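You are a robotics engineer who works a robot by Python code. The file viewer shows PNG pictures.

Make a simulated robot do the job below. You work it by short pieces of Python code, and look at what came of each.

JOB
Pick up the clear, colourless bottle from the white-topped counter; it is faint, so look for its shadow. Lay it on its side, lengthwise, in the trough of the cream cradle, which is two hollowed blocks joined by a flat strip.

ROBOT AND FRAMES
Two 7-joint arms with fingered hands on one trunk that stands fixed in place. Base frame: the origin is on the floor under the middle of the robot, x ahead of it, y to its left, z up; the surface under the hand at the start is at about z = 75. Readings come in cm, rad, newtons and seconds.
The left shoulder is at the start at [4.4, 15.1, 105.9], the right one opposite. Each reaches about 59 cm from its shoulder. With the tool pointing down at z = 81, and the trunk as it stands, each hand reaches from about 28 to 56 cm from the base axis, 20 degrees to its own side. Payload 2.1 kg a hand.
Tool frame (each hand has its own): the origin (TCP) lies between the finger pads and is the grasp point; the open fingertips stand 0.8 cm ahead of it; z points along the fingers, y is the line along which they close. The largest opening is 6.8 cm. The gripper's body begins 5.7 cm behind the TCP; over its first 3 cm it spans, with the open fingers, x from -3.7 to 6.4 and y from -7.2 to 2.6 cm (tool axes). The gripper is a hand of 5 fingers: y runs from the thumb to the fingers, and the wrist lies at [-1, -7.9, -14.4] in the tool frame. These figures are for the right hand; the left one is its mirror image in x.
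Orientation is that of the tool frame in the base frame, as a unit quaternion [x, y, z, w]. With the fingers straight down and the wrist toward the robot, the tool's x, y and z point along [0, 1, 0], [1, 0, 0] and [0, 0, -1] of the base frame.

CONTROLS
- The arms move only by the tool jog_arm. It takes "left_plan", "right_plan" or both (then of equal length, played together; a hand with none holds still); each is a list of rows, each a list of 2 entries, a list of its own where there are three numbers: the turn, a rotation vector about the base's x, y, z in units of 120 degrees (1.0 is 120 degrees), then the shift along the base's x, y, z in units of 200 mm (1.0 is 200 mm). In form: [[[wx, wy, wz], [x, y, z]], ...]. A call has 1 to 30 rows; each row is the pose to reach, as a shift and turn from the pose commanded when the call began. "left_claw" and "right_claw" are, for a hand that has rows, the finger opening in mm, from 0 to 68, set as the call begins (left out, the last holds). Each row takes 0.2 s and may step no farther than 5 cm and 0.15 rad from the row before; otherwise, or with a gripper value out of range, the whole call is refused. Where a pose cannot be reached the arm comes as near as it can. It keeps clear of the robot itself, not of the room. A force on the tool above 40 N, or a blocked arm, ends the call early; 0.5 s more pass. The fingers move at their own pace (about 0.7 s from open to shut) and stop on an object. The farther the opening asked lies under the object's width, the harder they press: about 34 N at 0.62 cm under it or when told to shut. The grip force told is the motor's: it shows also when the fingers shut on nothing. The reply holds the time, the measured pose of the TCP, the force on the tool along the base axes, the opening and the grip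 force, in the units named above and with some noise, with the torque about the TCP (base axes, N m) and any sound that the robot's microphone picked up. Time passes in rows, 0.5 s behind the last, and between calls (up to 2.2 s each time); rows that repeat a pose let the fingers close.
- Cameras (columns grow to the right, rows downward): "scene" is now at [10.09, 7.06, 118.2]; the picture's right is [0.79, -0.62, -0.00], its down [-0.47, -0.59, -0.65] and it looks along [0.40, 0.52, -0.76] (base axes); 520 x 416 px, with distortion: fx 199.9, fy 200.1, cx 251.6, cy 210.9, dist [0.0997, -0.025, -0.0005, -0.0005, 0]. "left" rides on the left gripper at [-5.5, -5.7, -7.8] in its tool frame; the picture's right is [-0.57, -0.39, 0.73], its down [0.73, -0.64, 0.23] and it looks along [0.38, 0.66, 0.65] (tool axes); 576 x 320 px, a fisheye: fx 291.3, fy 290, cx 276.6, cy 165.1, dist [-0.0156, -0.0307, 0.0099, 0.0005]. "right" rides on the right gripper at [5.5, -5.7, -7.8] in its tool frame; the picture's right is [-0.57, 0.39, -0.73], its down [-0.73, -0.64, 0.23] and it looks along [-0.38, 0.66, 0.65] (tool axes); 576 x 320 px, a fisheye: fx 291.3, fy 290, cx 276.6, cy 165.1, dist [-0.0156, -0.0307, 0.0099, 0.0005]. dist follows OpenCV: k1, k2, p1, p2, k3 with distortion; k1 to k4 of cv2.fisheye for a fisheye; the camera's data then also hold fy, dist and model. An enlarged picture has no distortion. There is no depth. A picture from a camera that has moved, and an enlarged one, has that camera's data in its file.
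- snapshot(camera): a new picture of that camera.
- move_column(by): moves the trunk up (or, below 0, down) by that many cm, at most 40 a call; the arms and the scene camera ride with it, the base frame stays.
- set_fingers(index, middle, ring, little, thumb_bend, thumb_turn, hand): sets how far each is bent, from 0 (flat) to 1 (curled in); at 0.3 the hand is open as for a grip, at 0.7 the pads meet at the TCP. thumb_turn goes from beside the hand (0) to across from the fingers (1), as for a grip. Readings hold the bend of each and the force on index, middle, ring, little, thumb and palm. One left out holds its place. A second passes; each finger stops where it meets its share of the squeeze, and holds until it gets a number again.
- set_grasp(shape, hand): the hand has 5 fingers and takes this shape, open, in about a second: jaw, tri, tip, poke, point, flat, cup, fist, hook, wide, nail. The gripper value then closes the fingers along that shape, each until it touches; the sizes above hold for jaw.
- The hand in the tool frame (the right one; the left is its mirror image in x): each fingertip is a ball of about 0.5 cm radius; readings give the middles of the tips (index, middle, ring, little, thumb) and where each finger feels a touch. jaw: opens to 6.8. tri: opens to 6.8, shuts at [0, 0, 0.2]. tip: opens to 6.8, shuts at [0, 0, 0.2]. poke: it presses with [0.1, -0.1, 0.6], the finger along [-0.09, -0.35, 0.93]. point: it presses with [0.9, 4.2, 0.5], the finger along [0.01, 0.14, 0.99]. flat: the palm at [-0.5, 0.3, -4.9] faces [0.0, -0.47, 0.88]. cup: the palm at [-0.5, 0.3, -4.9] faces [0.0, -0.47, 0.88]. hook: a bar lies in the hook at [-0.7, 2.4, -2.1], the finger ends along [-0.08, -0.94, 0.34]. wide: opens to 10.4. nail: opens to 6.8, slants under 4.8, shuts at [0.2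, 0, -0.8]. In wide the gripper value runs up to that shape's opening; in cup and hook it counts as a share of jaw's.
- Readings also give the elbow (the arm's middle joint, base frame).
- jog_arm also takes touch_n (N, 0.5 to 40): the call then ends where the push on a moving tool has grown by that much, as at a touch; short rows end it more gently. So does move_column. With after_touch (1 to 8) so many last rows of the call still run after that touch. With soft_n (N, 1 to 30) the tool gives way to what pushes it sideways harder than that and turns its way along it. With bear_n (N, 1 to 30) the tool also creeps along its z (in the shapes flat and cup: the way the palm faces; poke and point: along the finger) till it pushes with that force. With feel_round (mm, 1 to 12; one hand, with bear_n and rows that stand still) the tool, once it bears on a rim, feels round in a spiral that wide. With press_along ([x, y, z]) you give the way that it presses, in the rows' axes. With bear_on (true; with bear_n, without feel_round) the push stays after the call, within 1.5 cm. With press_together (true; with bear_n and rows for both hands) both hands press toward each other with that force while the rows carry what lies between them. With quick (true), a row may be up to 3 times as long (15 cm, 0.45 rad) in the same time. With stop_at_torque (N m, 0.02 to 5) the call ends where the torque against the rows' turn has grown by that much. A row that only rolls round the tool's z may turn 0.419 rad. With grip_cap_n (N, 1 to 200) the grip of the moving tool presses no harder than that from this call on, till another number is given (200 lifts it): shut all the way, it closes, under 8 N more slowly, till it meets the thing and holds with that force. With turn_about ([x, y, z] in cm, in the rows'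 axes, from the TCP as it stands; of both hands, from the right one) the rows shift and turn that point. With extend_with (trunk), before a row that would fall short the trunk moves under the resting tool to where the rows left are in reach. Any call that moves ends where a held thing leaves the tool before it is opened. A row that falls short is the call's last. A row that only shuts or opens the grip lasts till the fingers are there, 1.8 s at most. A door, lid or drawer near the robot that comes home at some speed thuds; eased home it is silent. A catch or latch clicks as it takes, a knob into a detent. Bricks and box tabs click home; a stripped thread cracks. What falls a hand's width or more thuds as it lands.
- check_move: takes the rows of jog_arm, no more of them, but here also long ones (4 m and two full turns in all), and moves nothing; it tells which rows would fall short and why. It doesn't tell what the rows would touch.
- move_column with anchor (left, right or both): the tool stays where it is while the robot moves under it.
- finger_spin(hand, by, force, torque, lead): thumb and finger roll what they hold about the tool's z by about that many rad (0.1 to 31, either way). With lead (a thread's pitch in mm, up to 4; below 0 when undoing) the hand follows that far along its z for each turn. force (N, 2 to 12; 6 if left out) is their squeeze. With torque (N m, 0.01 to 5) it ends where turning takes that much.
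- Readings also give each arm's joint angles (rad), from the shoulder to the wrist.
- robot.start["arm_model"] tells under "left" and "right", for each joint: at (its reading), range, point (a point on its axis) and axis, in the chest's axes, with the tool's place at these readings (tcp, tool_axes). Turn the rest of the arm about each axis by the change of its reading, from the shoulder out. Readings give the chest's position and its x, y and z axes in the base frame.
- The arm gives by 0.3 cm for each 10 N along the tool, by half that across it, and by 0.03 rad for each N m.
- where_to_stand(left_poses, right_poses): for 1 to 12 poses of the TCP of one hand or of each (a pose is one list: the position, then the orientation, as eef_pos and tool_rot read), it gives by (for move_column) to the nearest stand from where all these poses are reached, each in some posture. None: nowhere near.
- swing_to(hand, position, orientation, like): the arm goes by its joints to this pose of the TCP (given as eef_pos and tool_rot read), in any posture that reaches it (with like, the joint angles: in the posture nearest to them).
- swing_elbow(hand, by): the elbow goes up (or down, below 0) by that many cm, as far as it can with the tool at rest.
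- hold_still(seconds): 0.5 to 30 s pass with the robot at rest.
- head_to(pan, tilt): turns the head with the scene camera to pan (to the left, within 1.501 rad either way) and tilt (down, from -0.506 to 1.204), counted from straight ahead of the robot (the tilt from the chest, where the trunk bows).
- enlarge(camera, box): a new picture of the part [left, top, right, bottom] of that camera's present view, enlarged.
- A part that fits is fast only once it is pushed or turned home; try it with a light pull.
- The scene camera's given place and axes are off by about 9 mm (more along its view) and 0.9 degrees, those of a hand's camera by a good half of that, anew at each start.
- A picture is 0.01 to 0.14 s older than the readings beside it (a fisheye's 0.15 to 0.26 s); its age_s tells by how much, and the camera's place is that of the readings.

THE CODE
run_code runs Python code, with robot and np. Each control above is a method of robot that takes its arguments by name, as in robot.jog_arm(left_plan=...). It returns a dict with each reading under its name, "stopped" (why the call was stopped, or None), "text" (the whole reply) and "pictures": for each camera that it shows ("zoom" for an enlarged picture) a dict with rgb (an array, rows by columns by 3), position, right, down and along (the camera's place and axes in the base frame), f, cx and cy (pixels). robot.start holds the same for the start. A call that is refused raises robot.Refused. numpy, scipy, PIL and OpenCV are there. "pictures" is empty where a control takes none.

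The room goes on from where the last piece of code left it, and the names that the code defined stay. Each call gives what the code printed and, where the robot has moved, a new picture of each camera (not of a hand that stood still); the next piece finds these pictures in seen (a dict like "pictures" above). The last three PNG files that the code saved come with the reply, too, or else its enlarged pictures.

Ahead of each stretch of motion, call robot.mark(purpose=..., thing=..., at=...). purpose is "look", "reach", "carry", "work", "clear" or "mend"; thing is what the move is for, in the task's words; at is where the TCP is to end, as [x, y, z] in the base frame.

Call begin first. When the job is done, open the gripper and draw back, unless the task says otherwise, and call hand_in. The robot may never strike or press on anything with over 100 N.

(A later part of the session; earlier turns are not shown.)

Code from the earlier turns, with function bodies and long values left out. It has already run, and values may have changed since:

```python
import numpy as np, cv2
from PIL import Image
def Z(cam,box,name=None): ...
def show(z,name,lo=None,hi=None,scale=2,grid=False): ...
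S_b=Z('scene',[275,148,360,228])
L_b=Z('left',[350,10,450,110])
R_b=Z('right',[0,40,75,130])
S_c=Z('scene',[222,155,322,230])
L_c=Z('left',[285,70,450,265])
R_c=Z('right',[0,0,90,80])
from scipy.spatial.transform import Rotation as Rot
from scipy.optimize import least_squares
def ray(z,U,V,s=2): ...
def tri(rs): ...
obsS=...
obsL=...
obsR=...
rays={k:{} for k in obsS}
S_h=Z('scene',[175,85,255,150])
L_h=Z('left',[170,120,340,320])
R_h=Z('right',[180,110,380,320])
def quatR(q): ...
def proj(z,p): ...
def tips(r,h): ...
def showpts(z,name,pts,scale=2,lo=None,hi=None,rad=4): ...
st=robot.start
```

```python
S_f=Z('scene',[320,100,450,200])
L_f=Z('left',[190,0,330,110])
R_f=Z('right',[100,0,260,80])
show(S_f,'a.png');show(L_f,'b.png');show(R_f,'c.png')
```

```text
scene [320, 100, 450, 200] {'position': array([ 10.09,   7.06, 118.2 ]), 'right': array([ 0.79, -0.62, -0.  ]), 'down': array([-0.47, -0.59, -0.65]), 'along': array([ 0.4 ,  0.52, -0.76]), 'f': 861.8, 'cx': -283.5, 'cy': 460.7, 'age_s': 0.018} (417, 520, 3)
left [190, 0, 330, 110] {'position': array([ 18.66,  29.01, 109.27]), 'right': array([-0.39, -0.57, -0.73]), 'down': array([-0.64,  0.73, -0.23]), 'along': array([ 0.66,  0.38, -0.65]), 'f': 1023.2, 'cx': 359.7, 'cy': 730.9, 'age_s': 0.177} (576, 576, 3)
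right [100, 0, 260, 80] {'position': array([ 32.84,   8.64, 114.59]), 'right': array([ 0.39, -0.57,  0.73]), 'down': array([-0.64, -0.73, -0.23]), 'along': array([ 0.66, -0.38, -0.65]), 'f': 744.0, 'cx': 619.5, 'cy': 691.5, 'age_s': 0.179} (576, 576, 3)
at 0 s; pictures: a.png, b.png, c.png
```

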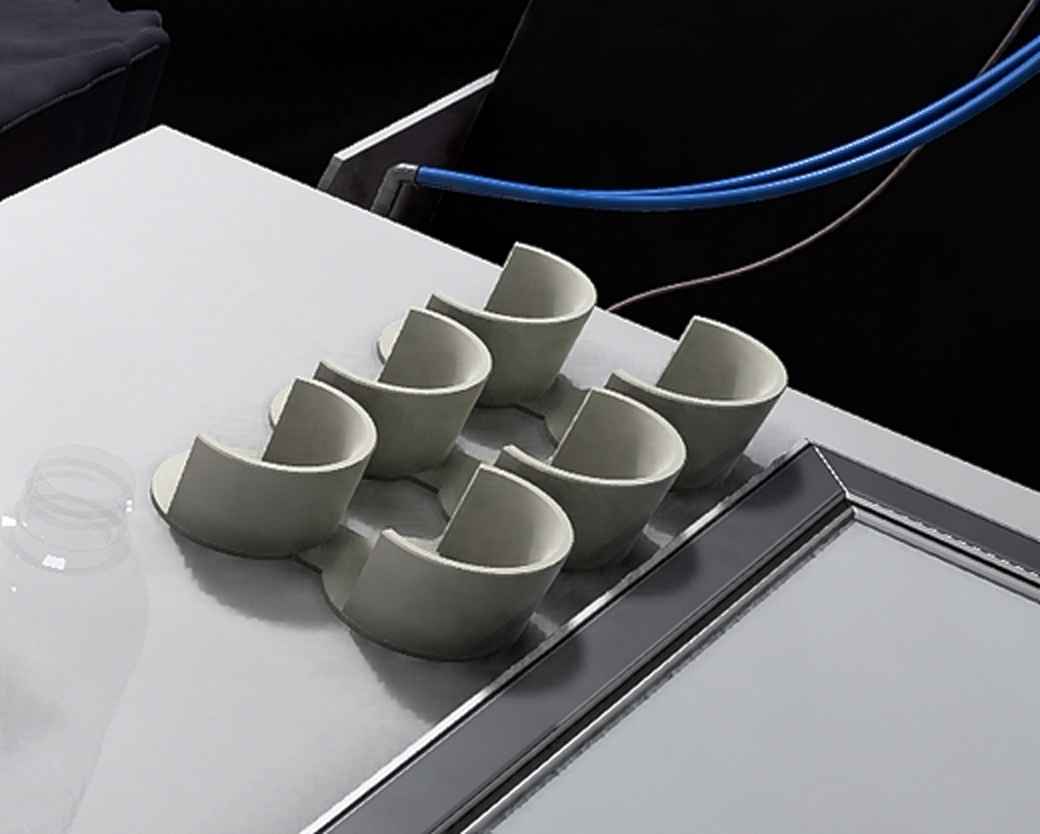

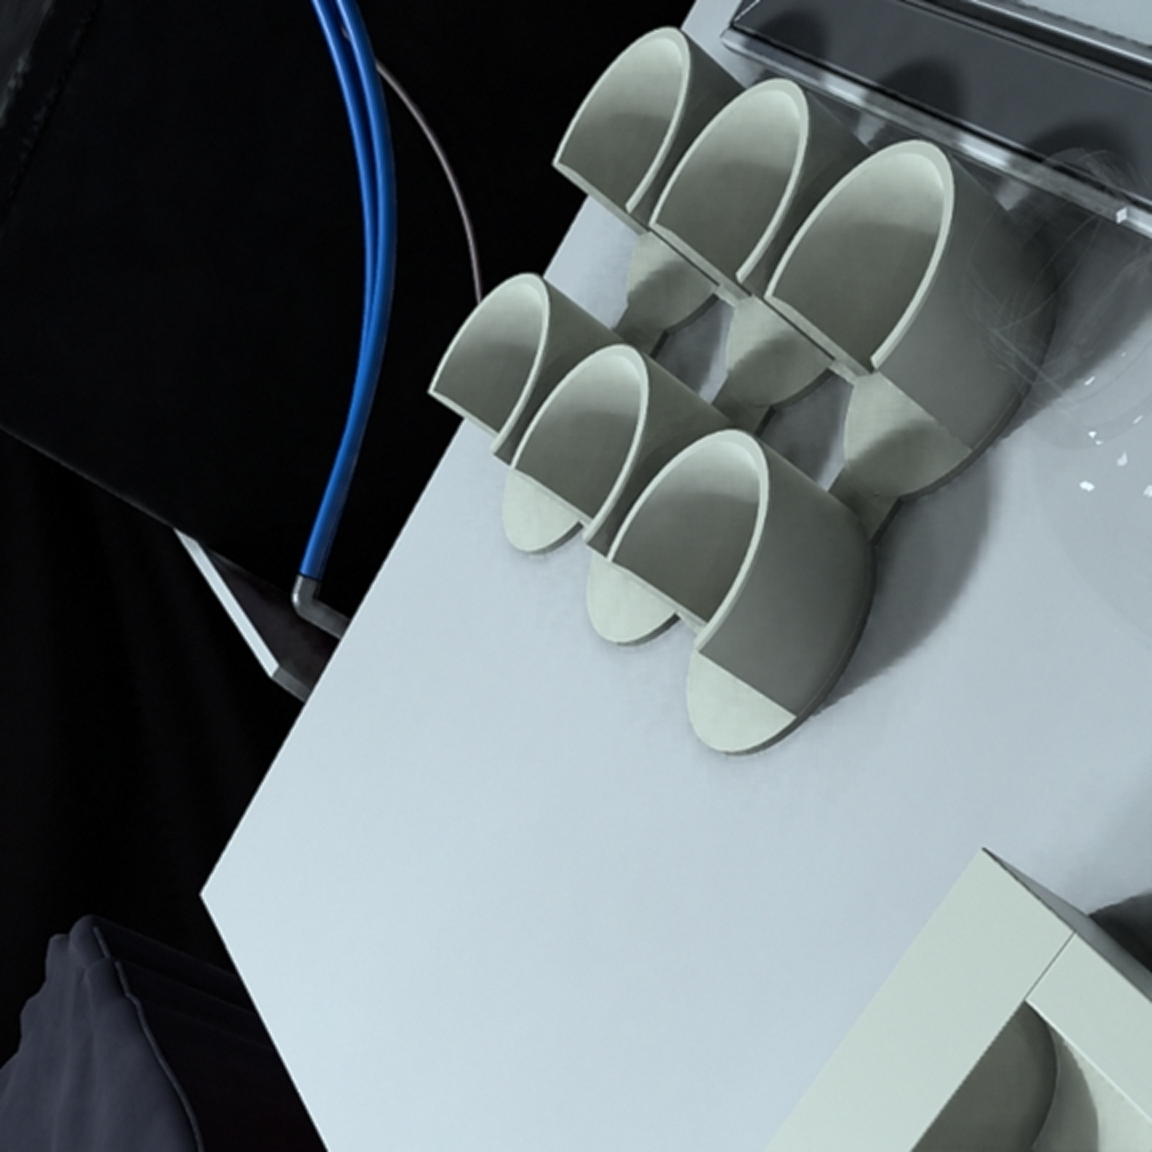

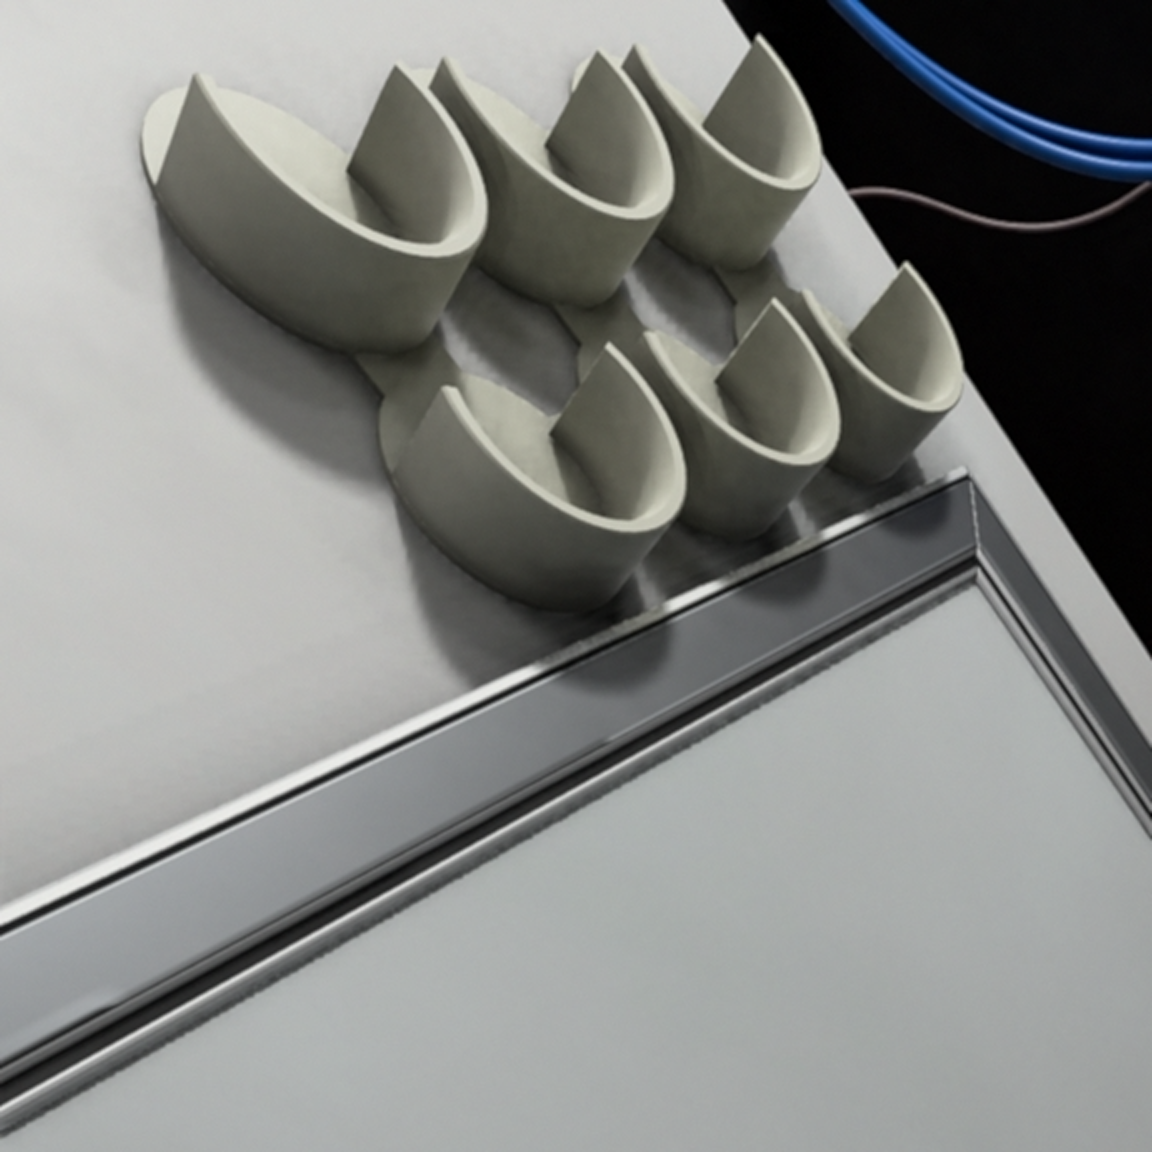

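```python
S_g=Z('scene',[275,225,335,275])
L_g=Z('left',[455,45,525,115])
R_g=Z('right',[0,155,55,225])
show(S_g,'a.png');show(L_g,'b.png');show(R_g,'c.png')
```

```text
scene [275, 225, 335, 275] {'position': array([ 10.09,   7.06, 118.2 ]), 'right': array([ 0.79, -0.62, -0.  ]), 'down': array([-0.47, -0.59, -0.65]), 'along': array([ 0.4 ,  0.52, -0.76]), 'f': 1686.2, 'cx': -184.2, 'cy': -117.5, 'age_s': 0.018} (417, 520, 3)
left [455, 45, 525, 115] {'position': array([ 18.66,  29.01, 109.27]), 'right': array([-0.39, -0.57, -0.73]), 'down': array([-0.64,  0.73, -0.23]), 'along': array([ 0.66,  0.38, -0.65]), 'f': 923.2, 'cx': -666.6, 'cy': 683.6, 'age_s': 0.177} (576, 576, 3)
right [0, 155, 55, 225] {'position': array([ 32.84,   8.64, 114.59]), 'right': array([ 0.39, -0.57,  0.73]), 'down': array([-0.64, -0.73, -0.23]), 'along': array([ 0.66, -0.38, -0.65]), 'f': 1006.7, 'cx': 1562.1, 'cy': 145.7, 'age_s': 0.179} (576, 576, 3)
at 0 s; pictures: a.png, b.png, c.png
```

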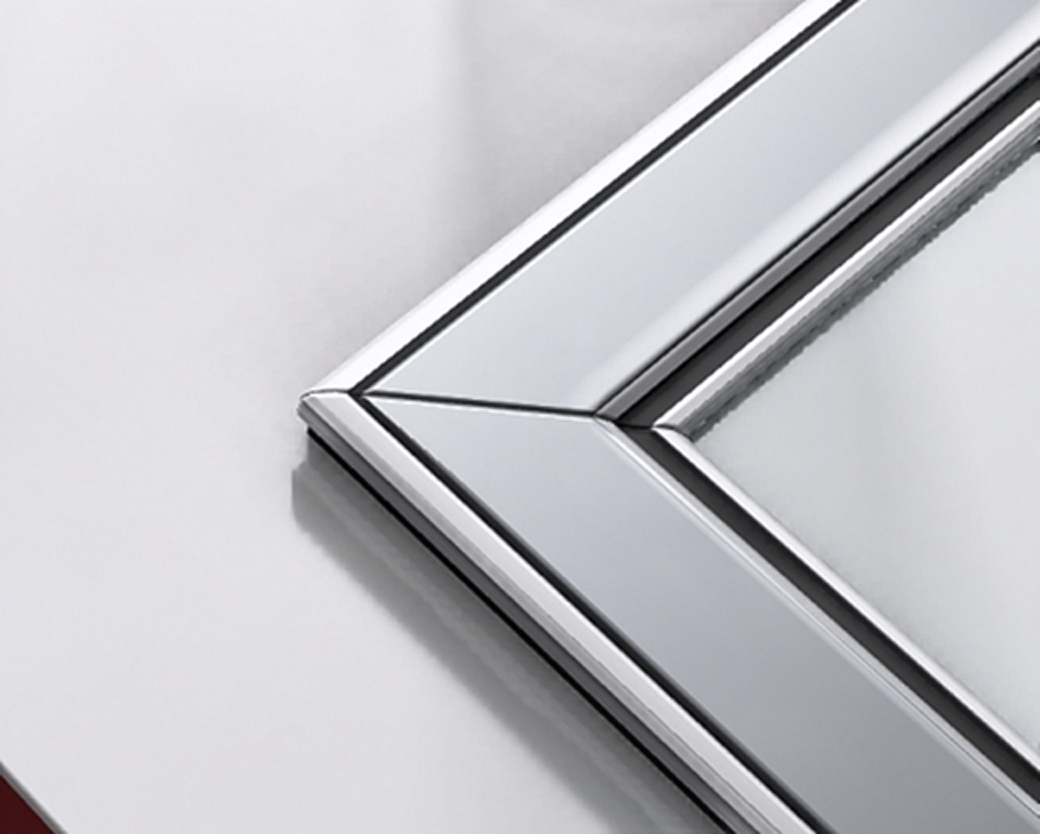

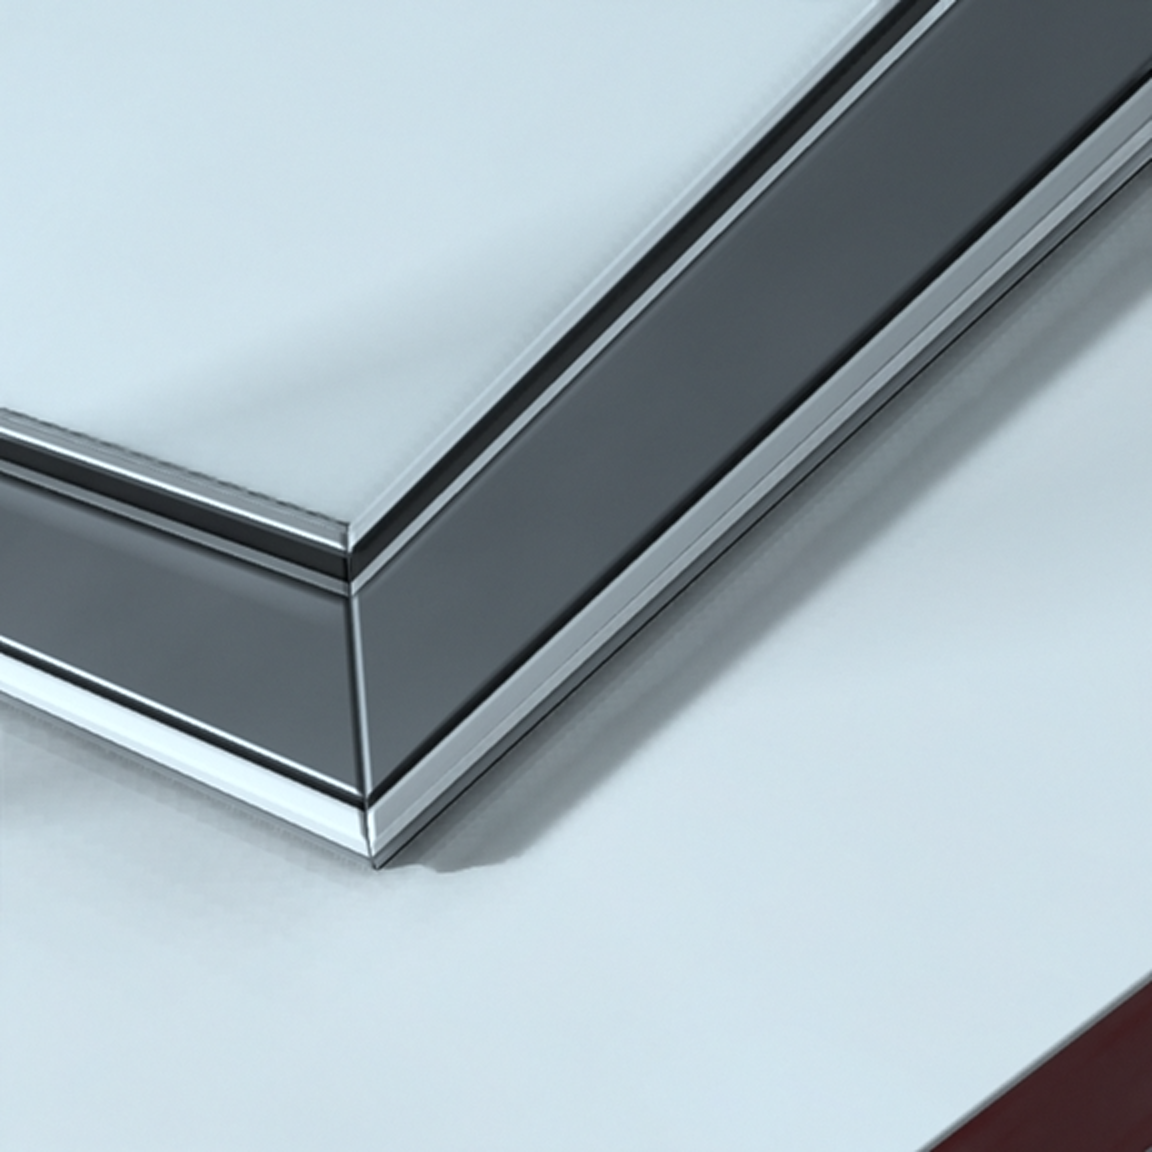

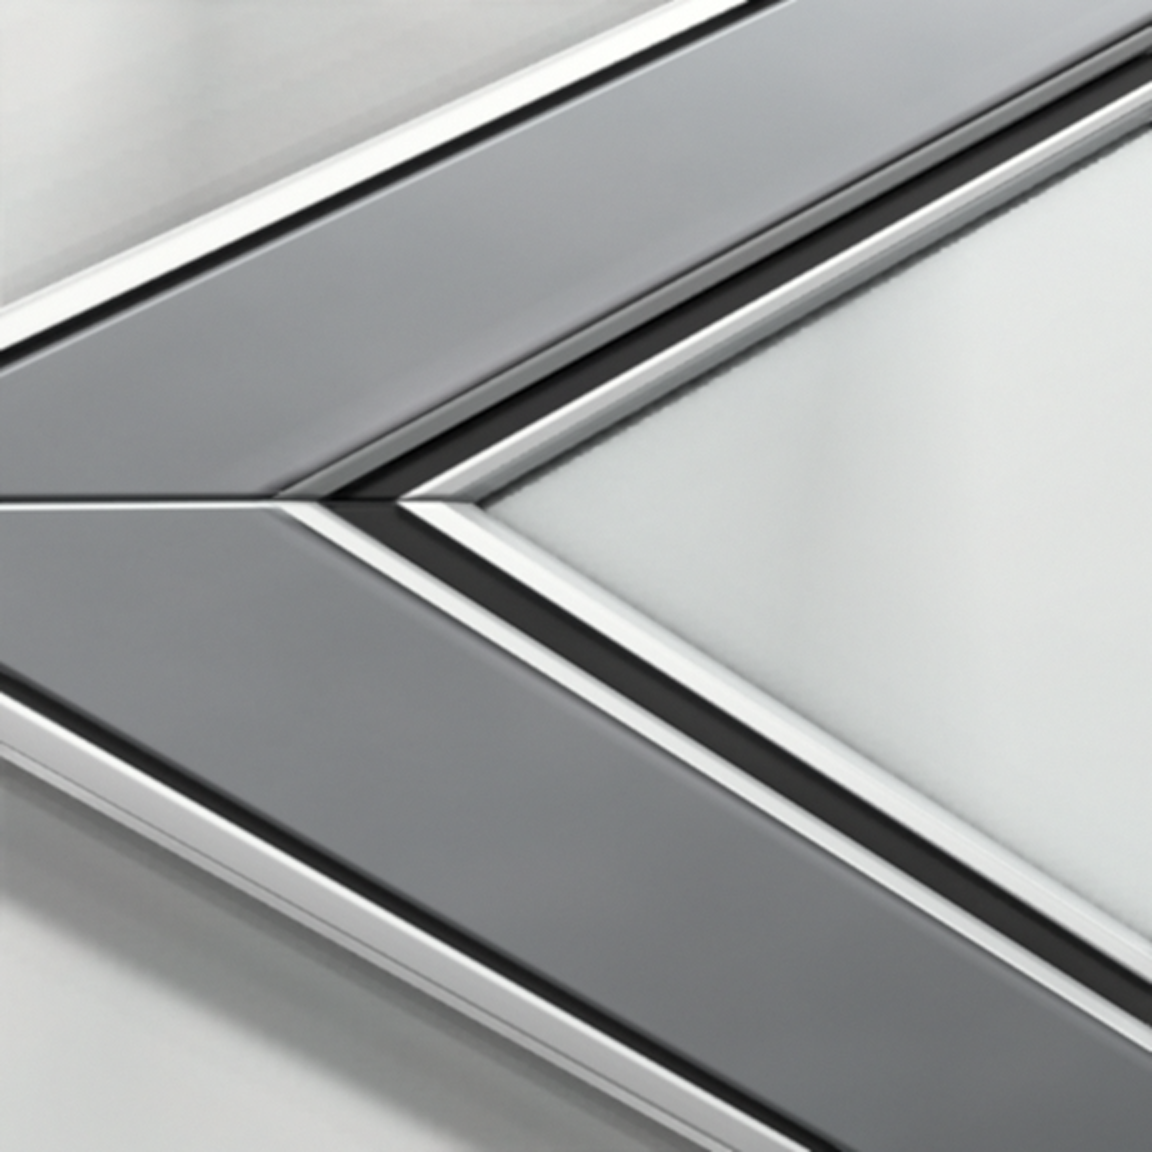

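```python
rays['A2b'].pop('R',None)
rays['A2b']['R']=ray(R_c,686,930)
rays.pop('A2b')
rays['T']=dict(S=ray(S_f,162,125),L=ray(L_f,200,894),R=ray(R_c,1008,547))
rays['F1']=dict(S=ray(S_g,654,427),L=ray(L_g,349,553),R=ray(R_g,397,499))
rays['F2']=dict(S=ray(S_g,361,394),L=ray(L_g,367,802))
rays['F3']=dict(S=ray(S_f,855,507),R=ray(R_f,977,570))
rays['C1']=dict(S=ray(S_f,198,436),L=ray(L_f,697,646),R=ray(R_f,196,75))
rays['C2']=dict(S=ray(S_f,516,245),L=ray(L_f,430,391),R=ray(R_f,759,37))
rays['C3']=dict(S=ray(S_f,696,319),L=ray(L_f,555,162),R=ray(R_f,906,264))
rays['C4']=dict(S=ray(S_f,385,532),L=ray(L_f,874,366),R=ray(R_f,447,388))
tl=tips(st,'left');tr=tips(st,'right')
known=[]
for p,uv in zip(tl,[(815,515),(765,490),(716,440),(648,320),(278,697)]): known.append(('S',p,ray(S_h,*uv),0.12))
for p,uv in zip(tl,[(595,226),(538,320),(455,389),(290,468)]): known.append(('L',p,ray(L_h,*uv),0.1))
for p,uv in zip(tr,[(643,222),(701,309),(781,379),(940,450)]): known.append(('R',p,ray(R_h,*uv),0.1))
names=list(rays)
P0=np.array([tri(list(rays[k].values()))[0] for k in names])
ci={'S':0,'L':1,'R':2}
tops=[k for k in names if k[0] in 'AB' and not k.endswith('b')]
bots=[k for k in names if k.endswith('b')]+['ring','T']
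def res(x,ztprior=None):
    C=x[:18].reshape(3,6);P=x[18:-2].reshape(-1,3);zt,zb=x[-2:]
    out=[]
    Rs=[Rot.from_rotvec(c[3:]).as_matrix() for c in C]
    for k,p in zip(names,P):
        for c,(o,d) in rays[k].items():
            i=ci[c];v=p-o-C[i,:3];v/=np.linalg.norm(v)
            out+=list((v-Rs[i]@d)/0.0012)
        if k in tops: out.append((p[2]-zt)/0.03)
        if k in bots: out.append((p[2]-zb)/0.05)
    for c,p,(o,d),s in known:
        i=ci[c];out+=list(np.cross(p-o-C[i,:3],Rs[i]@d)/s)
    for i,(sp,sr) in enumerate([(0.6,0.009),(0.3,0.006),(0.3,0.006)]):
        out+=list(C[i,:3]/sp)+list(C[i,3:]/sr)
    if ztprior: out.append((zb-ztprior)/0.1)
    return np.array(out)
x0=np.r_[np.zeros(18),P0.ravel(),79,76]
for pr in (75,None):
    s=least_squares(res,x0,args=(pr,),loss='soft_l1')
    C=s.x[:18].reshape(3,6);P=dict(zip(names,s.x[18:-2].reshape(-1,3)))
    print(pr,s.cost,s.x[-2:]);print(C[:,:3],np.degrees(C[:,3:]))
    print({k:tuple(v.round(2).tolist()) for k,v in P.items()})
cov=np.linalg.inv(s.jac.T@s.jac);print(np.sqrt(np.diag(cov))[[18,19,20,-1]])
```

```text
75 14.405163664853776 [78.66 75.06]
[[-0.97 -0.83 -0.23]
 [ 0.43 -0.33 -0.44]
 [ 0.26 -0.   -0.35]] [[ 0.13  0.31 -0.53]
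 [ 0.21  0.24 -0.21]
 [ 0.35 -0.44 -0.18]]
{'A1': (55.11, 41.82, 78.66), 'A2': (55.1, 32.3, 78.66), 'A3': (44.76, 32.32, 78.66), 'A4': (44.72, 41.87, 78.66), 'A5': (44.73, 40.19, 78.67), 'A6': (44.73, 33.97, 78.66), 'A7': (51.05, 40.2, 78.66), 'A8': (51.05, 34.02, 78.66), 'A3b': (44.73, 32.32, 75.07), 'A4b': (44.67, 41.83, 75.06), 'B1': (28.73, 41.78, 78.66), 'B2': (28.78, 32.32, 78.66), 'B3': (36.06, 32.28, 78.67), 'B4': (36.07, 41.86, 78.66), 'B5': (36.05, 40.18, 78.66), 'B6': (36.06, 33.96, 78.66), 'B7': (31.93, 40.2, 78.66), 'B8': (31.94, 33.97, 78.66), 'B2b': (28.79, 32.31, 75.06), 'B1b': (28.7, 41.82, 75.05), 'ring': (44.4, 24.76, 75.07), 'T': (98.59, 55.11, 75.06), 'F1': (35.02, 16.13, 75.93), 'F2': (32.12, 19.03, 76.08), 'F3': (88.86, 15.86, 76.42), 'C1': (68.85, 33.38, 79.12), 'C2': (92.64, 33.45, 78.98), 'C3': (92.62, 25.43, 78.99), 'C4': (69.17, 25.47, 78.92)}
None 12.285166840111511 [79.27 75.78]
[[-0.83 -0.71 -0.26]
 [ 0.32 -0.42 -0.31]
 [ 0.07  0.12 -0.2 ]] [[ 0.11  0.34 -0.42]
 [-0.04  0.25 -0.17]
 [ 0.26 -0.28 -0.01]]
{'A1': (54.36, 41.4, 79.27), 'A2': (54.39, 32.04, 79.27), 'A3': (44.22, 32.05, 79.27), 'A4': (44.15, 41.43, 79.28), 'A5': (44.16, 39.79, 79.28), 'A6': (44.18, 33.68, 79.27), 'A7': (50.37, 39.8, 79.27), 'A8': (50.41, 33.73, 79.28), 'A3b': (44.16, 32.03, 75.79), 'A4b': (44.07, 41.36, 75.78), 'B1': (28.44, 41.33, 79.27), 'B2': (28.51, 32.04, 79.27), 'B3': (35.68, 32.01, 79.28), 'B4': (35.65, 41.41, 79.28), 'B5': (35.64, 39.76, 79.28), 'B6': (35.67, 33.65, 79.27), 'B7': (31.59, 39.78, 79.28), 'B8': (31.62, 33.66, 79.27), 'B2b': (28.5, 32.01, 75.78), 'B1b': (28.4, 41.33, 75.77), 'ring': (43.86, 24.6, 75.79), 'T': (96.8, 54.39, 75.78), 'F1': (34.67, 16.1, 76.61), 'F2': (31.81, 18.96, 76.77), 'F3': (87.54, 15.95, 77.09), 'C1': (67.85, 33.11, 79.75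), 'C2': (91.04, 33.18, 79.68), 'C3': (91.02, 25.32, 79.71), 'C4': (68.19, 25.33, 79.57)}
[0.42 0.26 0.31 0.36]
at 0 s; pictures: none, as the robot has not moved
```

```python
s=least_squares(res,x0,args=(75.1,),loss='soft_l1')
CC=s.x[:18].reshape(3,6);P=dict(zip(names,s.x[18:-2].reshape(-1,3)));ZT=s.x[-1]
def corr(z,c):
    i=ci[c];R=Rot.from_rotvec(CC[i,3:]).as_matrix()
    z=dict(z);z['position']=z['position']+CC[i,:3]
    for a in('right','down','along'): z[a]=R@z[a]
    return z
B=P['ring'].copy();print(B,ZT)
def sil(z,U,V):
    o,d=ray(z,U,V)
    # closest approach to vertical axis
    t=((B[:2]-o[:2])@d[:2])/(d[:2]@d[:2]);p=o+t*d
    return round(float(np.cross(d[:2]/np.linalg.norm(d[:2]),B[:2]-o[:2])),2),round(p[2]-ZT,2)
Sb=corr(S_b,'S');Lb=corr(L_b,'L');Rb=corr(R_b,'R')
for uv in [(715,275),(700,345),(660,430),(637,500),(600,600),(570,670),(440,280),(470,215),(360,590),(375,545),(566,110),(700,115),(634,103),(535,172),(692,195),(613,182),(375,660),(530,680)]: print('S',uv,sil(Sb,*uv))
for uv in [(225,170),(320,430),(405,650),(855,600),(867,400),(845,740)]: print('R',uv,sil(Rb,*uv))
for uv in [(430,625),(380,570),(520,745)]: print('L',uv,sil(Lb,*uv))
def circ(c,r,ax=(0,0,1),n=60):
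    ax=np.array(ax,float);a=np.cross(ax,[0.3,1,0.1]);a/=np.linalg.norm(a);b=np.cross(ax,a)
    return [np.array(c)+r*(np.cos(t)*a+np.sin(t)*b) for t in np.linspace(0,2*np.pi,n)]
S_t=Z('scene',[312,148,352,184]);show(S_t,'a.png',150,225)
L_t=Z('left',[300,0,380,70]);show(L_t,'b.png',40,200)
```

```text
[44.33 24.74 75.16] 75.15204336416632
S (715, 275) (2.64, np.float64(14.2))
S (700, 345) (2.87, np.float64(12.36))
S (660, 430) (2.74, np.float64(9.78))
S (637, 500) (2.83, np.float64(7.58))
S (600, 600) (2.88, np.float64(4.12))
S (570, 670) (2.83, np.float64(1.41))
S (440, 280) (-2.85, np.float64(12.34))
S (470, 215) (-2.58, np.float64(14.19))
S (360, 590) (-2.8, np.float64(2.03))
S (375, 545) (-2.73, np.float64(3.76))
S (566, 110) (-1.27, np.float64(17.16))
S (700, 115) (1.26, np.float64(17.73))
S (634, 103) (-0.03, np.float64(17.64))
S (535, 172) (-1.52, np.float64(15.56))
S (692, 195) (1.64, np.float64(15.9))
S (613, 182) (0.06, np.float64(15.72))
S (375, 660) (-1.95, np.float64(-0.5))
S (530, 680) (1.99, np.float64(0.51))
R (225, 170) (-2.59, np.float64(13.93))
R (320, 430) (-2.64, np.float64(8.74))
R (405, 650) (-2.66, np.float64(2.26))
R (855, 600) (2.87, np.float64(6.53))
R (867, 400) (2.89, np.float64(12.64))
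R (845, 740) (2.83, np.float64(0.62))
L (430, 625) (2.72, np.float64(5.02))
L (380, 570) (2.69, np.float64(6.64))
L (520, 745) (2.6, np.float64(1.38))
scene [312, 148, 352, 184] {'position': array([ 10.09,   7.06, 118.2 ]), 'right': array([ 0.79, -0.62, -0.  ]), 'down': array([-0.47, -0.59, -0.65]), 'along': array([ 0.4 ,  0.52, -0.76]), 'f': 2351.2, 'cx': -666.0, 'cy': 725.7, 'age_s': 0.018} (417, 520, 3)
left [300, 0, 380, 70] {'position': array([ 18.66,  29.01, 109.27]), 'right': array([-0.39, -0.57, -0.73]), 'down': array([-0.64,  0.73, -0.23]), 'along': array([ 0.66,  0.38, -0.65]), 'f': 1675.1, 'cx': -140.3, 'cy': 1148.7, 'age_s': 0.177} (576, 576, 3)
at 0 s; pictures: a.png, b.png
```

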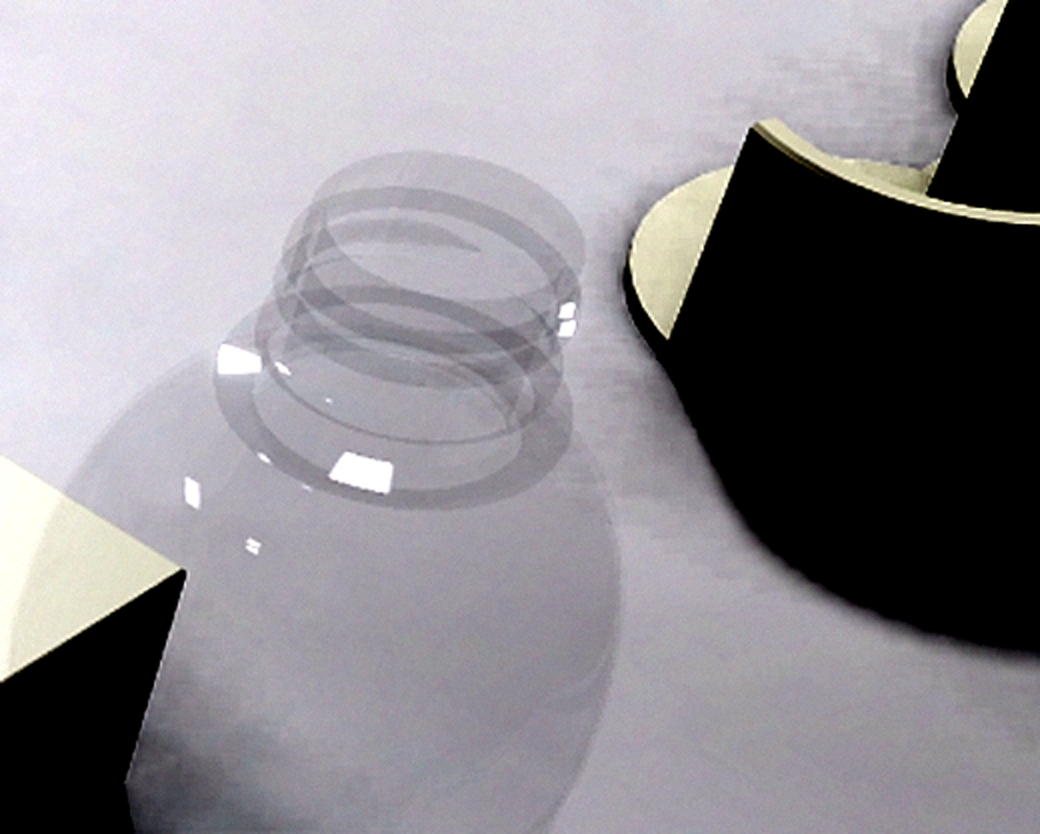

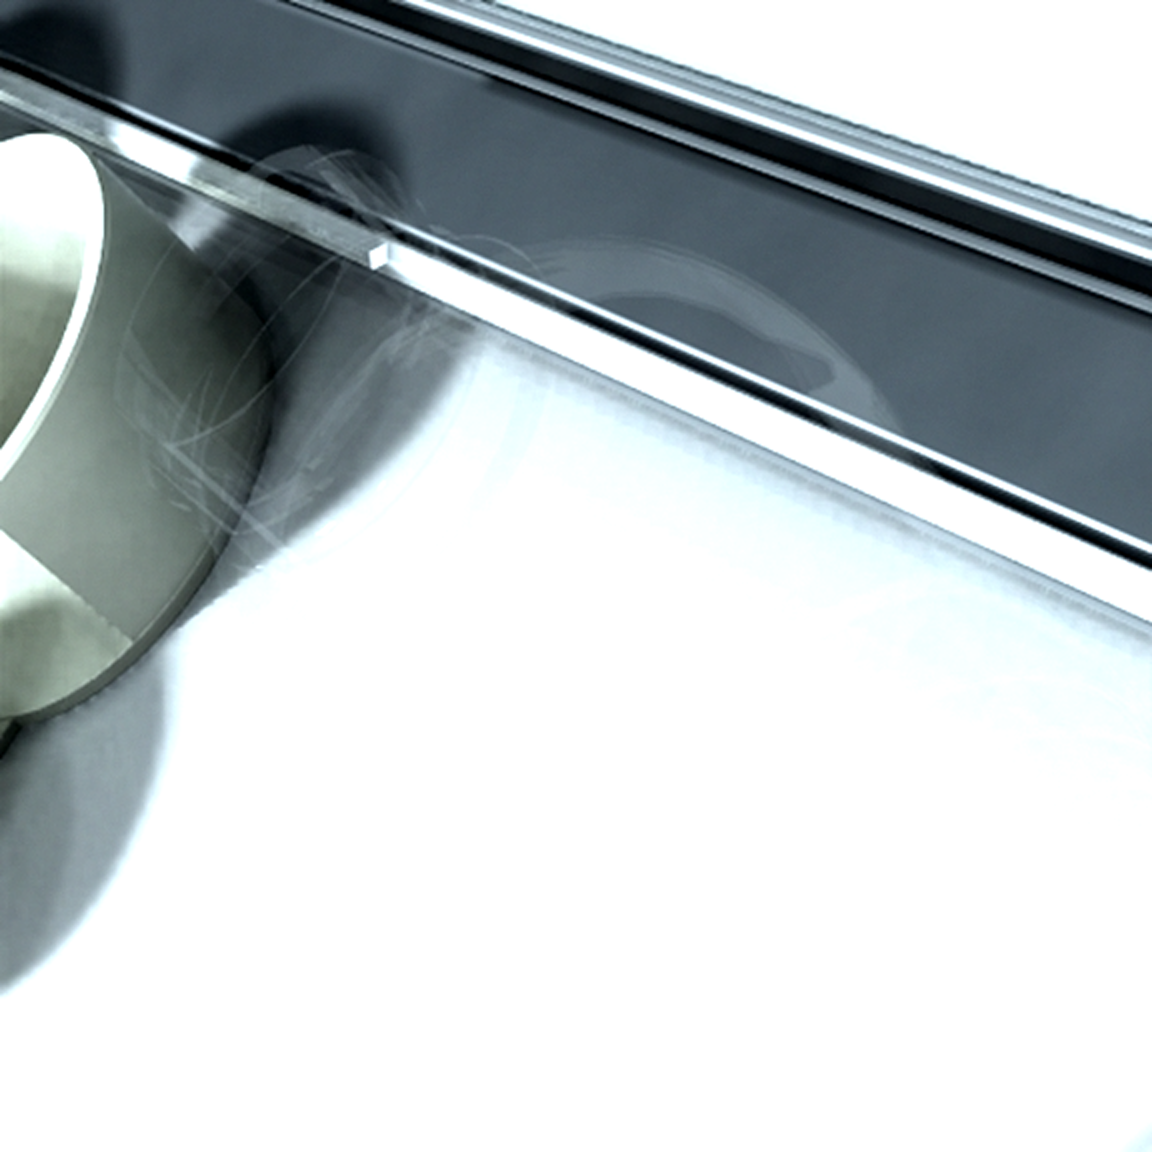

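```python
St=corr(S_t,'S')
print('rim',[sil(St,*uv) for uv in [(450,226),(314,205),(585,250)]], 'flange',sil(St,393,400))
Sh=corr(S_h,'S');RL=quatR(st['left_tool_rot']);pL=np.array(st['left_eef_pos'])
def onplane(z,uv,p0,n):
    o,d=ray(z,*uv);return o+d*((np.array(p0)-o)@n)/(d@n)
for nm,uv,x in [('MCP',(680,110),-.8),('PIP',(772,350),-1.1),('DIP',(812,462),-1.0),('tip',(815,515),-.42),('tMCP',(305,380),0),('tIP',(303,597),-.75),('ttip',(278,697),0)]:
    print(nm,RL.T@(onplane(Sh,uv,pL+RL[:,0]*x,RL[:,0])-pL))
print('edge',onplane(corr(S_c,'S'),(0,650),[0,0,ZT],np.array([0,0,1.])),onplane(corr(S_c,'S'),(165,832),[0,0,ZT],np.array([0,0,1.])))
from scipy.spatial.transform import Slerp
def Rside(phi,pitch=0):
    R=np.array([[0,0,1],[0,1,0],[-1,0,0]],float)
    return Rot.from_euler('z',phi,degrees=True).as_matrix()@Rot.from_euler('y',pitch,degrees=True).as_matrix()@R
def rows(poses,p0,R0):
    return [[(Rot.from_matrix(R@R0.T).as_rotvec()/np.radians(120)).tolist(),((np.array(p)-p0)/20).tolist()] for p,R in poses]
for phi in (0,-15,-30):
    Rg=Rside(phi);G=np.array([B[0],B[1],ZT+8.9])+0.4*Rg[:,2]
    pre=G-8*Rg[:,2]+[0,0,2]
    Rp=Rside(0,90)
    poses=[(pre,Rg),(G,Rg),(G+[0,0,6],Rg),([41.4,37,87],Rp),([41.4,37,78],Rp)]
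    r=robot.check_move(left_plan=rows(poses,pL,RL));print(phi,r['text'])
    print(robot.where_to_stand(left_poses=[list(map(float,p))+Rot.from_matrix(R).as_quat().tolist() for p,R in poses])['text'])
```

```text
rim [(0.09, np.float64(17.6)), (-1.11, np.float64(17.52)), (1.27, np.float64(17.69))] flange (0.09, np.float64(15.67))
MCP [-0.8   2.09 -5.14]
PIP [-1.1   2.91 -2.38]
DIP [-1.    3.46 -0.8 ]
tip [-0.42  3.86  0.24]
tMCP [ 0.   -2.64 -3.2 ]
tIP [-0.75 -3.52 -1.24]
ttip [-0.   -3.78  0.25]
edge [24.65 39.33 75.15] [24.62 31.85 75.15]
0 every row is in reach
left fingertips at the last pose, as now bent (base frame): [[41.8, 40.7, 77.9], [40.7, 40.8, 77.8], [39.6, 40.8, 78.1], [38.6, 40.6, 79.3], [41.4, 33.0, 78.0]]
by: -10.0
-15 every row is in reach
left fingertips at the last pose, as now bent (base frame): [[41.8, 40.7, 77.9], [40.7, 40.8, 77.8], [39.6, 40.8, 78.1], [38.6, 40.6, 79.3], [41.4, 33.0, 78.0]]
by: -10.0
-30 every row is in reach
left fingertips at the last pose, as now bent (base frame): [[41.8, 40.7, 77.9], [40.7, 40.8, 77.8], [39.6, 40.8, 78.1], [38.6, 40.6, 79.3], [41.4, 33.0, 78.0]]
by: -10.0
at 0 s; pictures: scene
```

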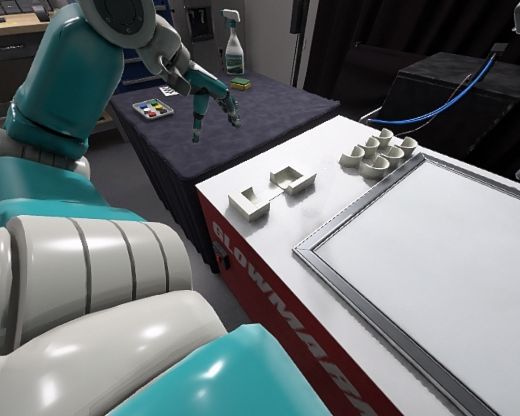

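```python
am=st['arm_model']['left']
CH=np.array(st['chest axes']).T;CP=np.array(st['chest position'])
q0=np.array(am['at']);rng=np.array(am['range']);pt=np.array(am['point']);axs=np.array(am['axis'])
def fk(q,CH=CH,CP=CP):
    R=np.eye(3);t=np.zeros(3);pts=[]
    for i in range(7):
        pts.append(R@pt[i]+t)
        Ri=Rot.from_rotvec(axs[i]/np.linalg.norm(axs[i])*(q[i]-q0[i])).as_matrix()
        t=R@(pt[i]-Ri@pt[i])+t;R=R@Ri
    p=R@np.array(am['tcp'])+t
    return CH@p+CP,CH@R@np.array(am['tool_axes']).T,np.array(pts)@CH.T+CP
print(fk(q0))
def ik(p,R,q):
    def f(x):
        a,b,_=fk(x)
        return np.r_[(a-p),Rot.from_matrix(b@R.T).as_rotvec()*20,(x-q)*0.1]
    s=least_squares(f,np.clip(q,rng[:,0]+1e-3,rng[:,1]-1e-3),bounds=(rng[:,0],rng[:,1]));return s.x,np.linalg.norm(s.fun[:6])
def interp(a,b,n):
    sl=Slerp([0,1],Rot.from_matrix([a[1],b[1]]))
    return [(np.array(a[0])+(np.array(b[0])-np.array(a[0]))*t,sl(t).as_matrix()) for t in np.linspace(0,1,n+1)[1:]]
for phi in (0,-15,-30):
    Rg=Rside(phi);G=np.array([B[0],B[1],ZT+8.9])+0.4*Rg[:,2]
    pre=G-8*Rg[:,2]+[0,0,2]
    key=[(pL,RL),(pre,Rg),(G,Rg),(G+[0,0,6],Rg),([41.4,37,87],Rp),([41.4,37,78],Rp)]
    q=q0.copy();print('phi',phi)
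    for a,b in zip(key[:-1],key[1:]):
        for j,(p,R) in enumerate(interp(a,b,12)):
            q,e=ik(p,R,q)
            if j in(5,11):
                pts=fk(q)[2];print(q,round(e,2),'elb',pts[3],'wr',pts[5])
```

```text
(array([ 24.1 ,  34.24, 101.55]), array([[ 0.,  1.,  0.],
       [ 1., -0.,  0.],
       [ 0.,  0., -1.]]), array([[  4.44,   9.19, 105.89],
       [  4.45,  15.1 , 105.9 ],
       [  2.94,  21.28, 104.3 ],
       [  1.22,  36.53, 102.19],
       [  6.26,  37.8 , 106.77],
       [ 16.14,  35.22, 115.92],
       [ 19.46,  35.22, 111.53]]))
phi 0
[-0.39  0.58  0.78  2.44  0.74 -0.95  0.98] 0.0 elb [-2.24 28.61 89.89] wr [ 15.32  29.81 100.03]
[-0.01 -0.4   0.41  1.97 -1.19 -0.17  2.43] 0.02 elb [ 4.29  7.49 85.27] wr [22.33 16.83 85.08]
[ 0.16 -0.36  0.44  1.74 -1.59 -0.19  2.81] 0.0 elb [ 7.85  8.46 85.21] wr [26.34 16.82 84.06]
[ 0.26 -0.1   0.19  1.49 -1.57 -0.46  3.  ] 0.23 elb [10.31 13.42 84.77] wr [30.29 16.84 83.33]
[ 0.27 -0.13  0.22  1.62 -1.36 -0.46  2.72] 0.0 elb [10.48 12.7  84.89] wr [30.34 16.82 86.06]
[ 0.29 -0.11  0.18  1.74 -1.12 -0.54  2.47] 0.0 elb [10.79 13.12 84.94] wr [30.34 16.82 89.06]
[ 0.51  0.23  0.15  1.81 -0.38 -1.43  1.57] 0.0 elb [15.03 20.5  87.4 ] wr [32.18 22.95 98.  ]
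[ 1.01  0.42  0.01  1.06 -0.37 -1.77  1.14] 0.0 elb [21.65 23.99 95.48] wr [ 40.4   29.08 101.39]
[ 0.94  0.4   0.02  0.96 -0.37 -1.63  1.22] 0.0 elb [21.04 23.55 94.21] wr [40.41 29.08 96.89]
[ 0.93  0.37  0.01  0.76 -0.38 -1.45  1.32] 0.0 elb [21.06 23.04 93.89] wr [40.41 29.08 92.39]
phi -15
[-0.46  0.71  0.87  2.3   1.06 -0.88  0.82] 0.0 elb [-2.42 30.86 92.19] wr [ 15.93  33.02 100.66]
[-0.05 -0.15  0.48  1.96  0.58 -0.22  0.94] 0.0 elb [ 3.29 12.94 84.05] wr [21.04 22.78 85.06]
[ 0.11 -0.16  0.46  1.76  0.53 -0.15  0.9 ] 0.0 elb [ 6.71 12.7  84.16] wr [24.9  21.74 84.06]
[ 0.26 -0.15  0.43  1.53  0.5  -0.05  0.87] 0.0 elb [10.06 12.95 84.75] wr [28.76 20.71 83.06]
[ 0.31 -0.24  0.51  1.68  0.43 -0.21  0.85] 0.0 elb [10.84 11.17 85.23] wr [28.76 20.71 86.06]
[ 0.37 -0.31  0.57  1.8   0.34 -0.36  0.85] 0.0 elb [11.95  9.74 85.94] wr [28.76 20.71 89.06]
[ 0.74 -0.24  0.7   1.84 -0.46 -1.21  0.85] 0.0 elb [18.77 11.56 89.6 ] wr [31.3  24.9  98.41]
[ 1.1   0.12  0.57  1.06 -0.96 -1.56  0.87] 0.0 elb [23.64 18.99 95.91] wr [ 40.4   29.08 101.39]
[ 1.03  0.12  0.59  0.96 -0.94 -1.44  0.98] 0.0 elb [22.84 19.13 94.56] wr [40.4  29.08 96.89]
[ 1.    0.15  0.6   0.76 -0.94 -1.3   1.13] 0.0 elb [22.38 19.86 94.11] wr [40.4  29.08 92.39]
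phi -30
[-0.52  0.85  0.9   2.13  1.37 -0.85  0.62] 0.0 elb [-1.81 32.87 94.55] wr [ 17.11  36.05 101.24]
[-0.14  0.34  0.34  1.8   1.31 -0.14  0.66] 0.0 elb [ 1.83 23.18 85.62] wr [21.32 28.87 85.06]
[ 0.03  0.27  0.27  1.66  1.22 -0.13  0.63] 0.0 elb [ 5.2  21.54 84.89] wr [24.79 26.87 84.06]
[ 0.18  0.27  0.13  1.48  1.23 -0.03  0.6 ] 0.0 elb [ 8.37 21.24 85.15] wr [28.25 24.87 83.06]
[ 0.23  0.07  0.37  1.63  0.93 -0.32  0.68] 0.0 elb [ 9.38 17.48 84.6 ] wr [28.25 24.87 86.06]
[ 0.29 -0.02  0.46  1.76  0.75 -0.49  0.78] 0.0 elb [10.55 15.86 84.79] wr [28.25 24.87 89.06]
[ 0.6   0.05  0.5   1.83 -0.14 -1.38  1.02] 0.0 elb [16.62 17.46 87.74] wr [30.76 26.97 98.8 ]
[ 1.02  0.3   0.22  1.06 -0.6  -1.71  1.02] 0.0 elb [22.36 22.06 95.23] wr [ 40.4   29.08 101.39]
[ 0.95  0.29  0.24  0.96 -0.59 -1.57  1.12] 0.0 elb [21.65 21.82 93.98] wr [40.4  29.08 96.89]
[ 0.94  0.28  0.24  0.76 -0.6  -1.4   1.24] 0.0 elb [21.49 21.78 93.72] wr [40.41 29.08 92.39]
at 0 s; pictures: none, as the robot has not moved
```

```python
cmd=[pL.copy(),RL.copy()]
def ease(n): 
    t=np.linspace(0,1,n+1)[1:];return 0.4*t+0.6*(0.5-0.5*np.cos(np.pi*t))
def line(p,R,n,a=None):
    a=a or cmd
    sl=Slerp([0,1],Rot.from_matrix([a[1],R]))
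    return [(np.array(a[0])+(np.array(p)-np.array(a[0]))*t,sl(t).as_matrix()) for t in ease(n)]
def go(poses,**kw):
    r=robot.jog_arm(left_plan=rows(poses,*cmd),**kw)
    if r['stopped'] is None: cmd[:]=[np.array(poses[-1][0],float),poses[-1][1]]
    else: cmd[:]=[np.array(r['left_eef_pos']),quatR(r['left_tool_rot'])]
    print('\n'.join(l for l in r['text'].split('\n') if not l.startswith('right')))
    return r
Rg=Rside(-30);G=np.array([B[0],B[1],ZT+8.9])+0.4*Rg[:,2]
pre=G-8.4*Rg[:,2]+[0,0,0.8]
path=line(pre,Rg,18)
print(robot.check_move(left_plan=rows(path,*cmd))['text'])
robot.mark(purpose='reach',thing='clear bottle',at=G.tolist())
r1=go(path,left_claw=68)
```

```text
every row is in reach
left fingertips at the last pose, as now bent (base frame): [[39.4, 31.8, 85.3], [39.6, 31.8, 84.2], [39.3, 32.0, 83.1], [38.2, 32.4, 82.1], [35.5, 25.2, 84.9]]
t: 4.1
left_eef_pos: [37.44, 28.83, 84.81]
left_tool_rot: [0.182, 0.685, -0.183, 0.681]
left_force: [-0.1, -0.4, 1.0]
left_moment: [-0.01, -0.02, 0.02]
left_grip_width: 6.78
left_gripper_force: 0.1
left_shape: jaw
left_bend: [0.3, 0.3, 0.3, 0.3, 0.3, 0.97]
left_finger forces: [0.1, 0.0, 0.1, 0.0, 0.0, 0.0]
left_fingertips: [[-0.42, 3.82, 0.17], [0.7, 3.88, 0.34], [1.83, 3.89, -0.03], [2.84, 3.71, -1.22], [-0.06, -3.89, 0.14]]
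left_joint angles: [-0.215, 0.518, 0.19, 1.768, 1.388, 0.082, 0.731]
left_elbow: [1.11, 26.34, 87.31]
left joints allow a turn about the tool's z of: [1.571, 0.0]
trunk travel left (down, up): [-30.0, 60.4]
chest position: [2.79, 0.21, 106.05]
chest axes: [[0.9938, -0.0002, -0.1111], [0.0, 1.0, -0.0016], [0.1111, 0.0016, 0.9938]]
head pan, tilt: [0.906, 0.853]
at 4 s; pictures: scene, left
```

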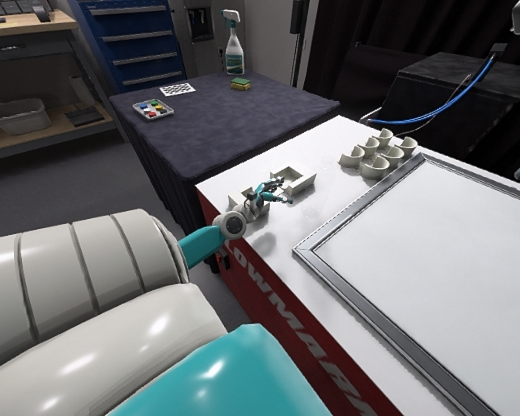

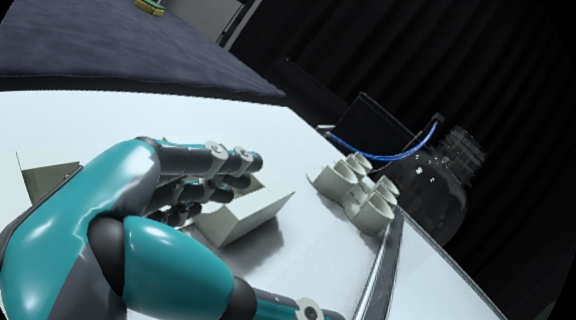

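```python
L2=Z('left',[280,100,510,320]);S2=Z('scene',[235,148,355,230])
L2b=Z('left',[180,150,330,270])
def corrL(z,r):
    # mount correction carried with the tool
    Rn=quatR(r['left_tool_rot']);T=Rn@RL.T
    Rc=T@Rot.from_rotvec(CC[1,3:]).as_matrix()@T.T
    z=dict(z);z['position']=z['position']+T@CC[1,:3]
    for a in('right','down','along'): z[a]=Rc@z[a]
    return z
prof=[(0,2.0),(1,2.8),(7,2.8),(12.6,2.8),(15.7,1.6),(17.65,1.25)]
def bpts(base,ax=np.array([0,0,1.]),n=24):
    return sum([circ(np.array(base)+ax*h,r,ax,n) for h,r in prof],[])
showpts(corrL(L2,r1),'a.png',bpts(B)+list(tips(r1,'left')),rad=2)
showpts(corr(S2,'S'),'b.png',bpts(B)+list(tips(r1,'left')),rad=2)
showpts(corrL(L2b,r1),'c.png',[P[k] for k in P if k[0] in 'ABC']+list(tips(r1,'left')),rad=3)
```

```text
left [280, 100, 510, 320] {'position': array([27.83, 27.74, 90.45]), 'right': array([ 0.44, -0.7 ,  0.56]), 'down': array([-0.13, -0.67, -0.73]), 'along': array([ 0.89,  0.25, -0.38]), 'f': 449.8, 'cx': -5.4, 'cy': 163.5, 'age_s': 0.164} (576, 576, 3)
scene [235, 148, 355, 230] {'position': array([ 10.1 ,   6.99, 118.25]), 'right': array([ 0.79, -0.62, -0.  ]), 'down': array([-0.47, -0.59, -0.65]), 'along': array([ 0.4 ,  0.52, -0.76]), 'f': 883.9, 'cx': 73.2, 'cy': 303.9, 'age_s': 0.038} (417, 520, 3)
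left [180, 150, 330, 270] {'position': array([27.83, 27.74, 90.45]), 'right': array([ 0.44, -0.7 ,  0.56]), 'down': array([-0.13, -0.67, -0.73]), 'along': array([ 0.89,  0.25, -0.38]), 'f': 1031.7, 'cx': 374.6, 'cy': 111.2, 'age_s': 0.164} (576, 576, 3)
at 4 s; pictures: a.png, b.png, c.png
```

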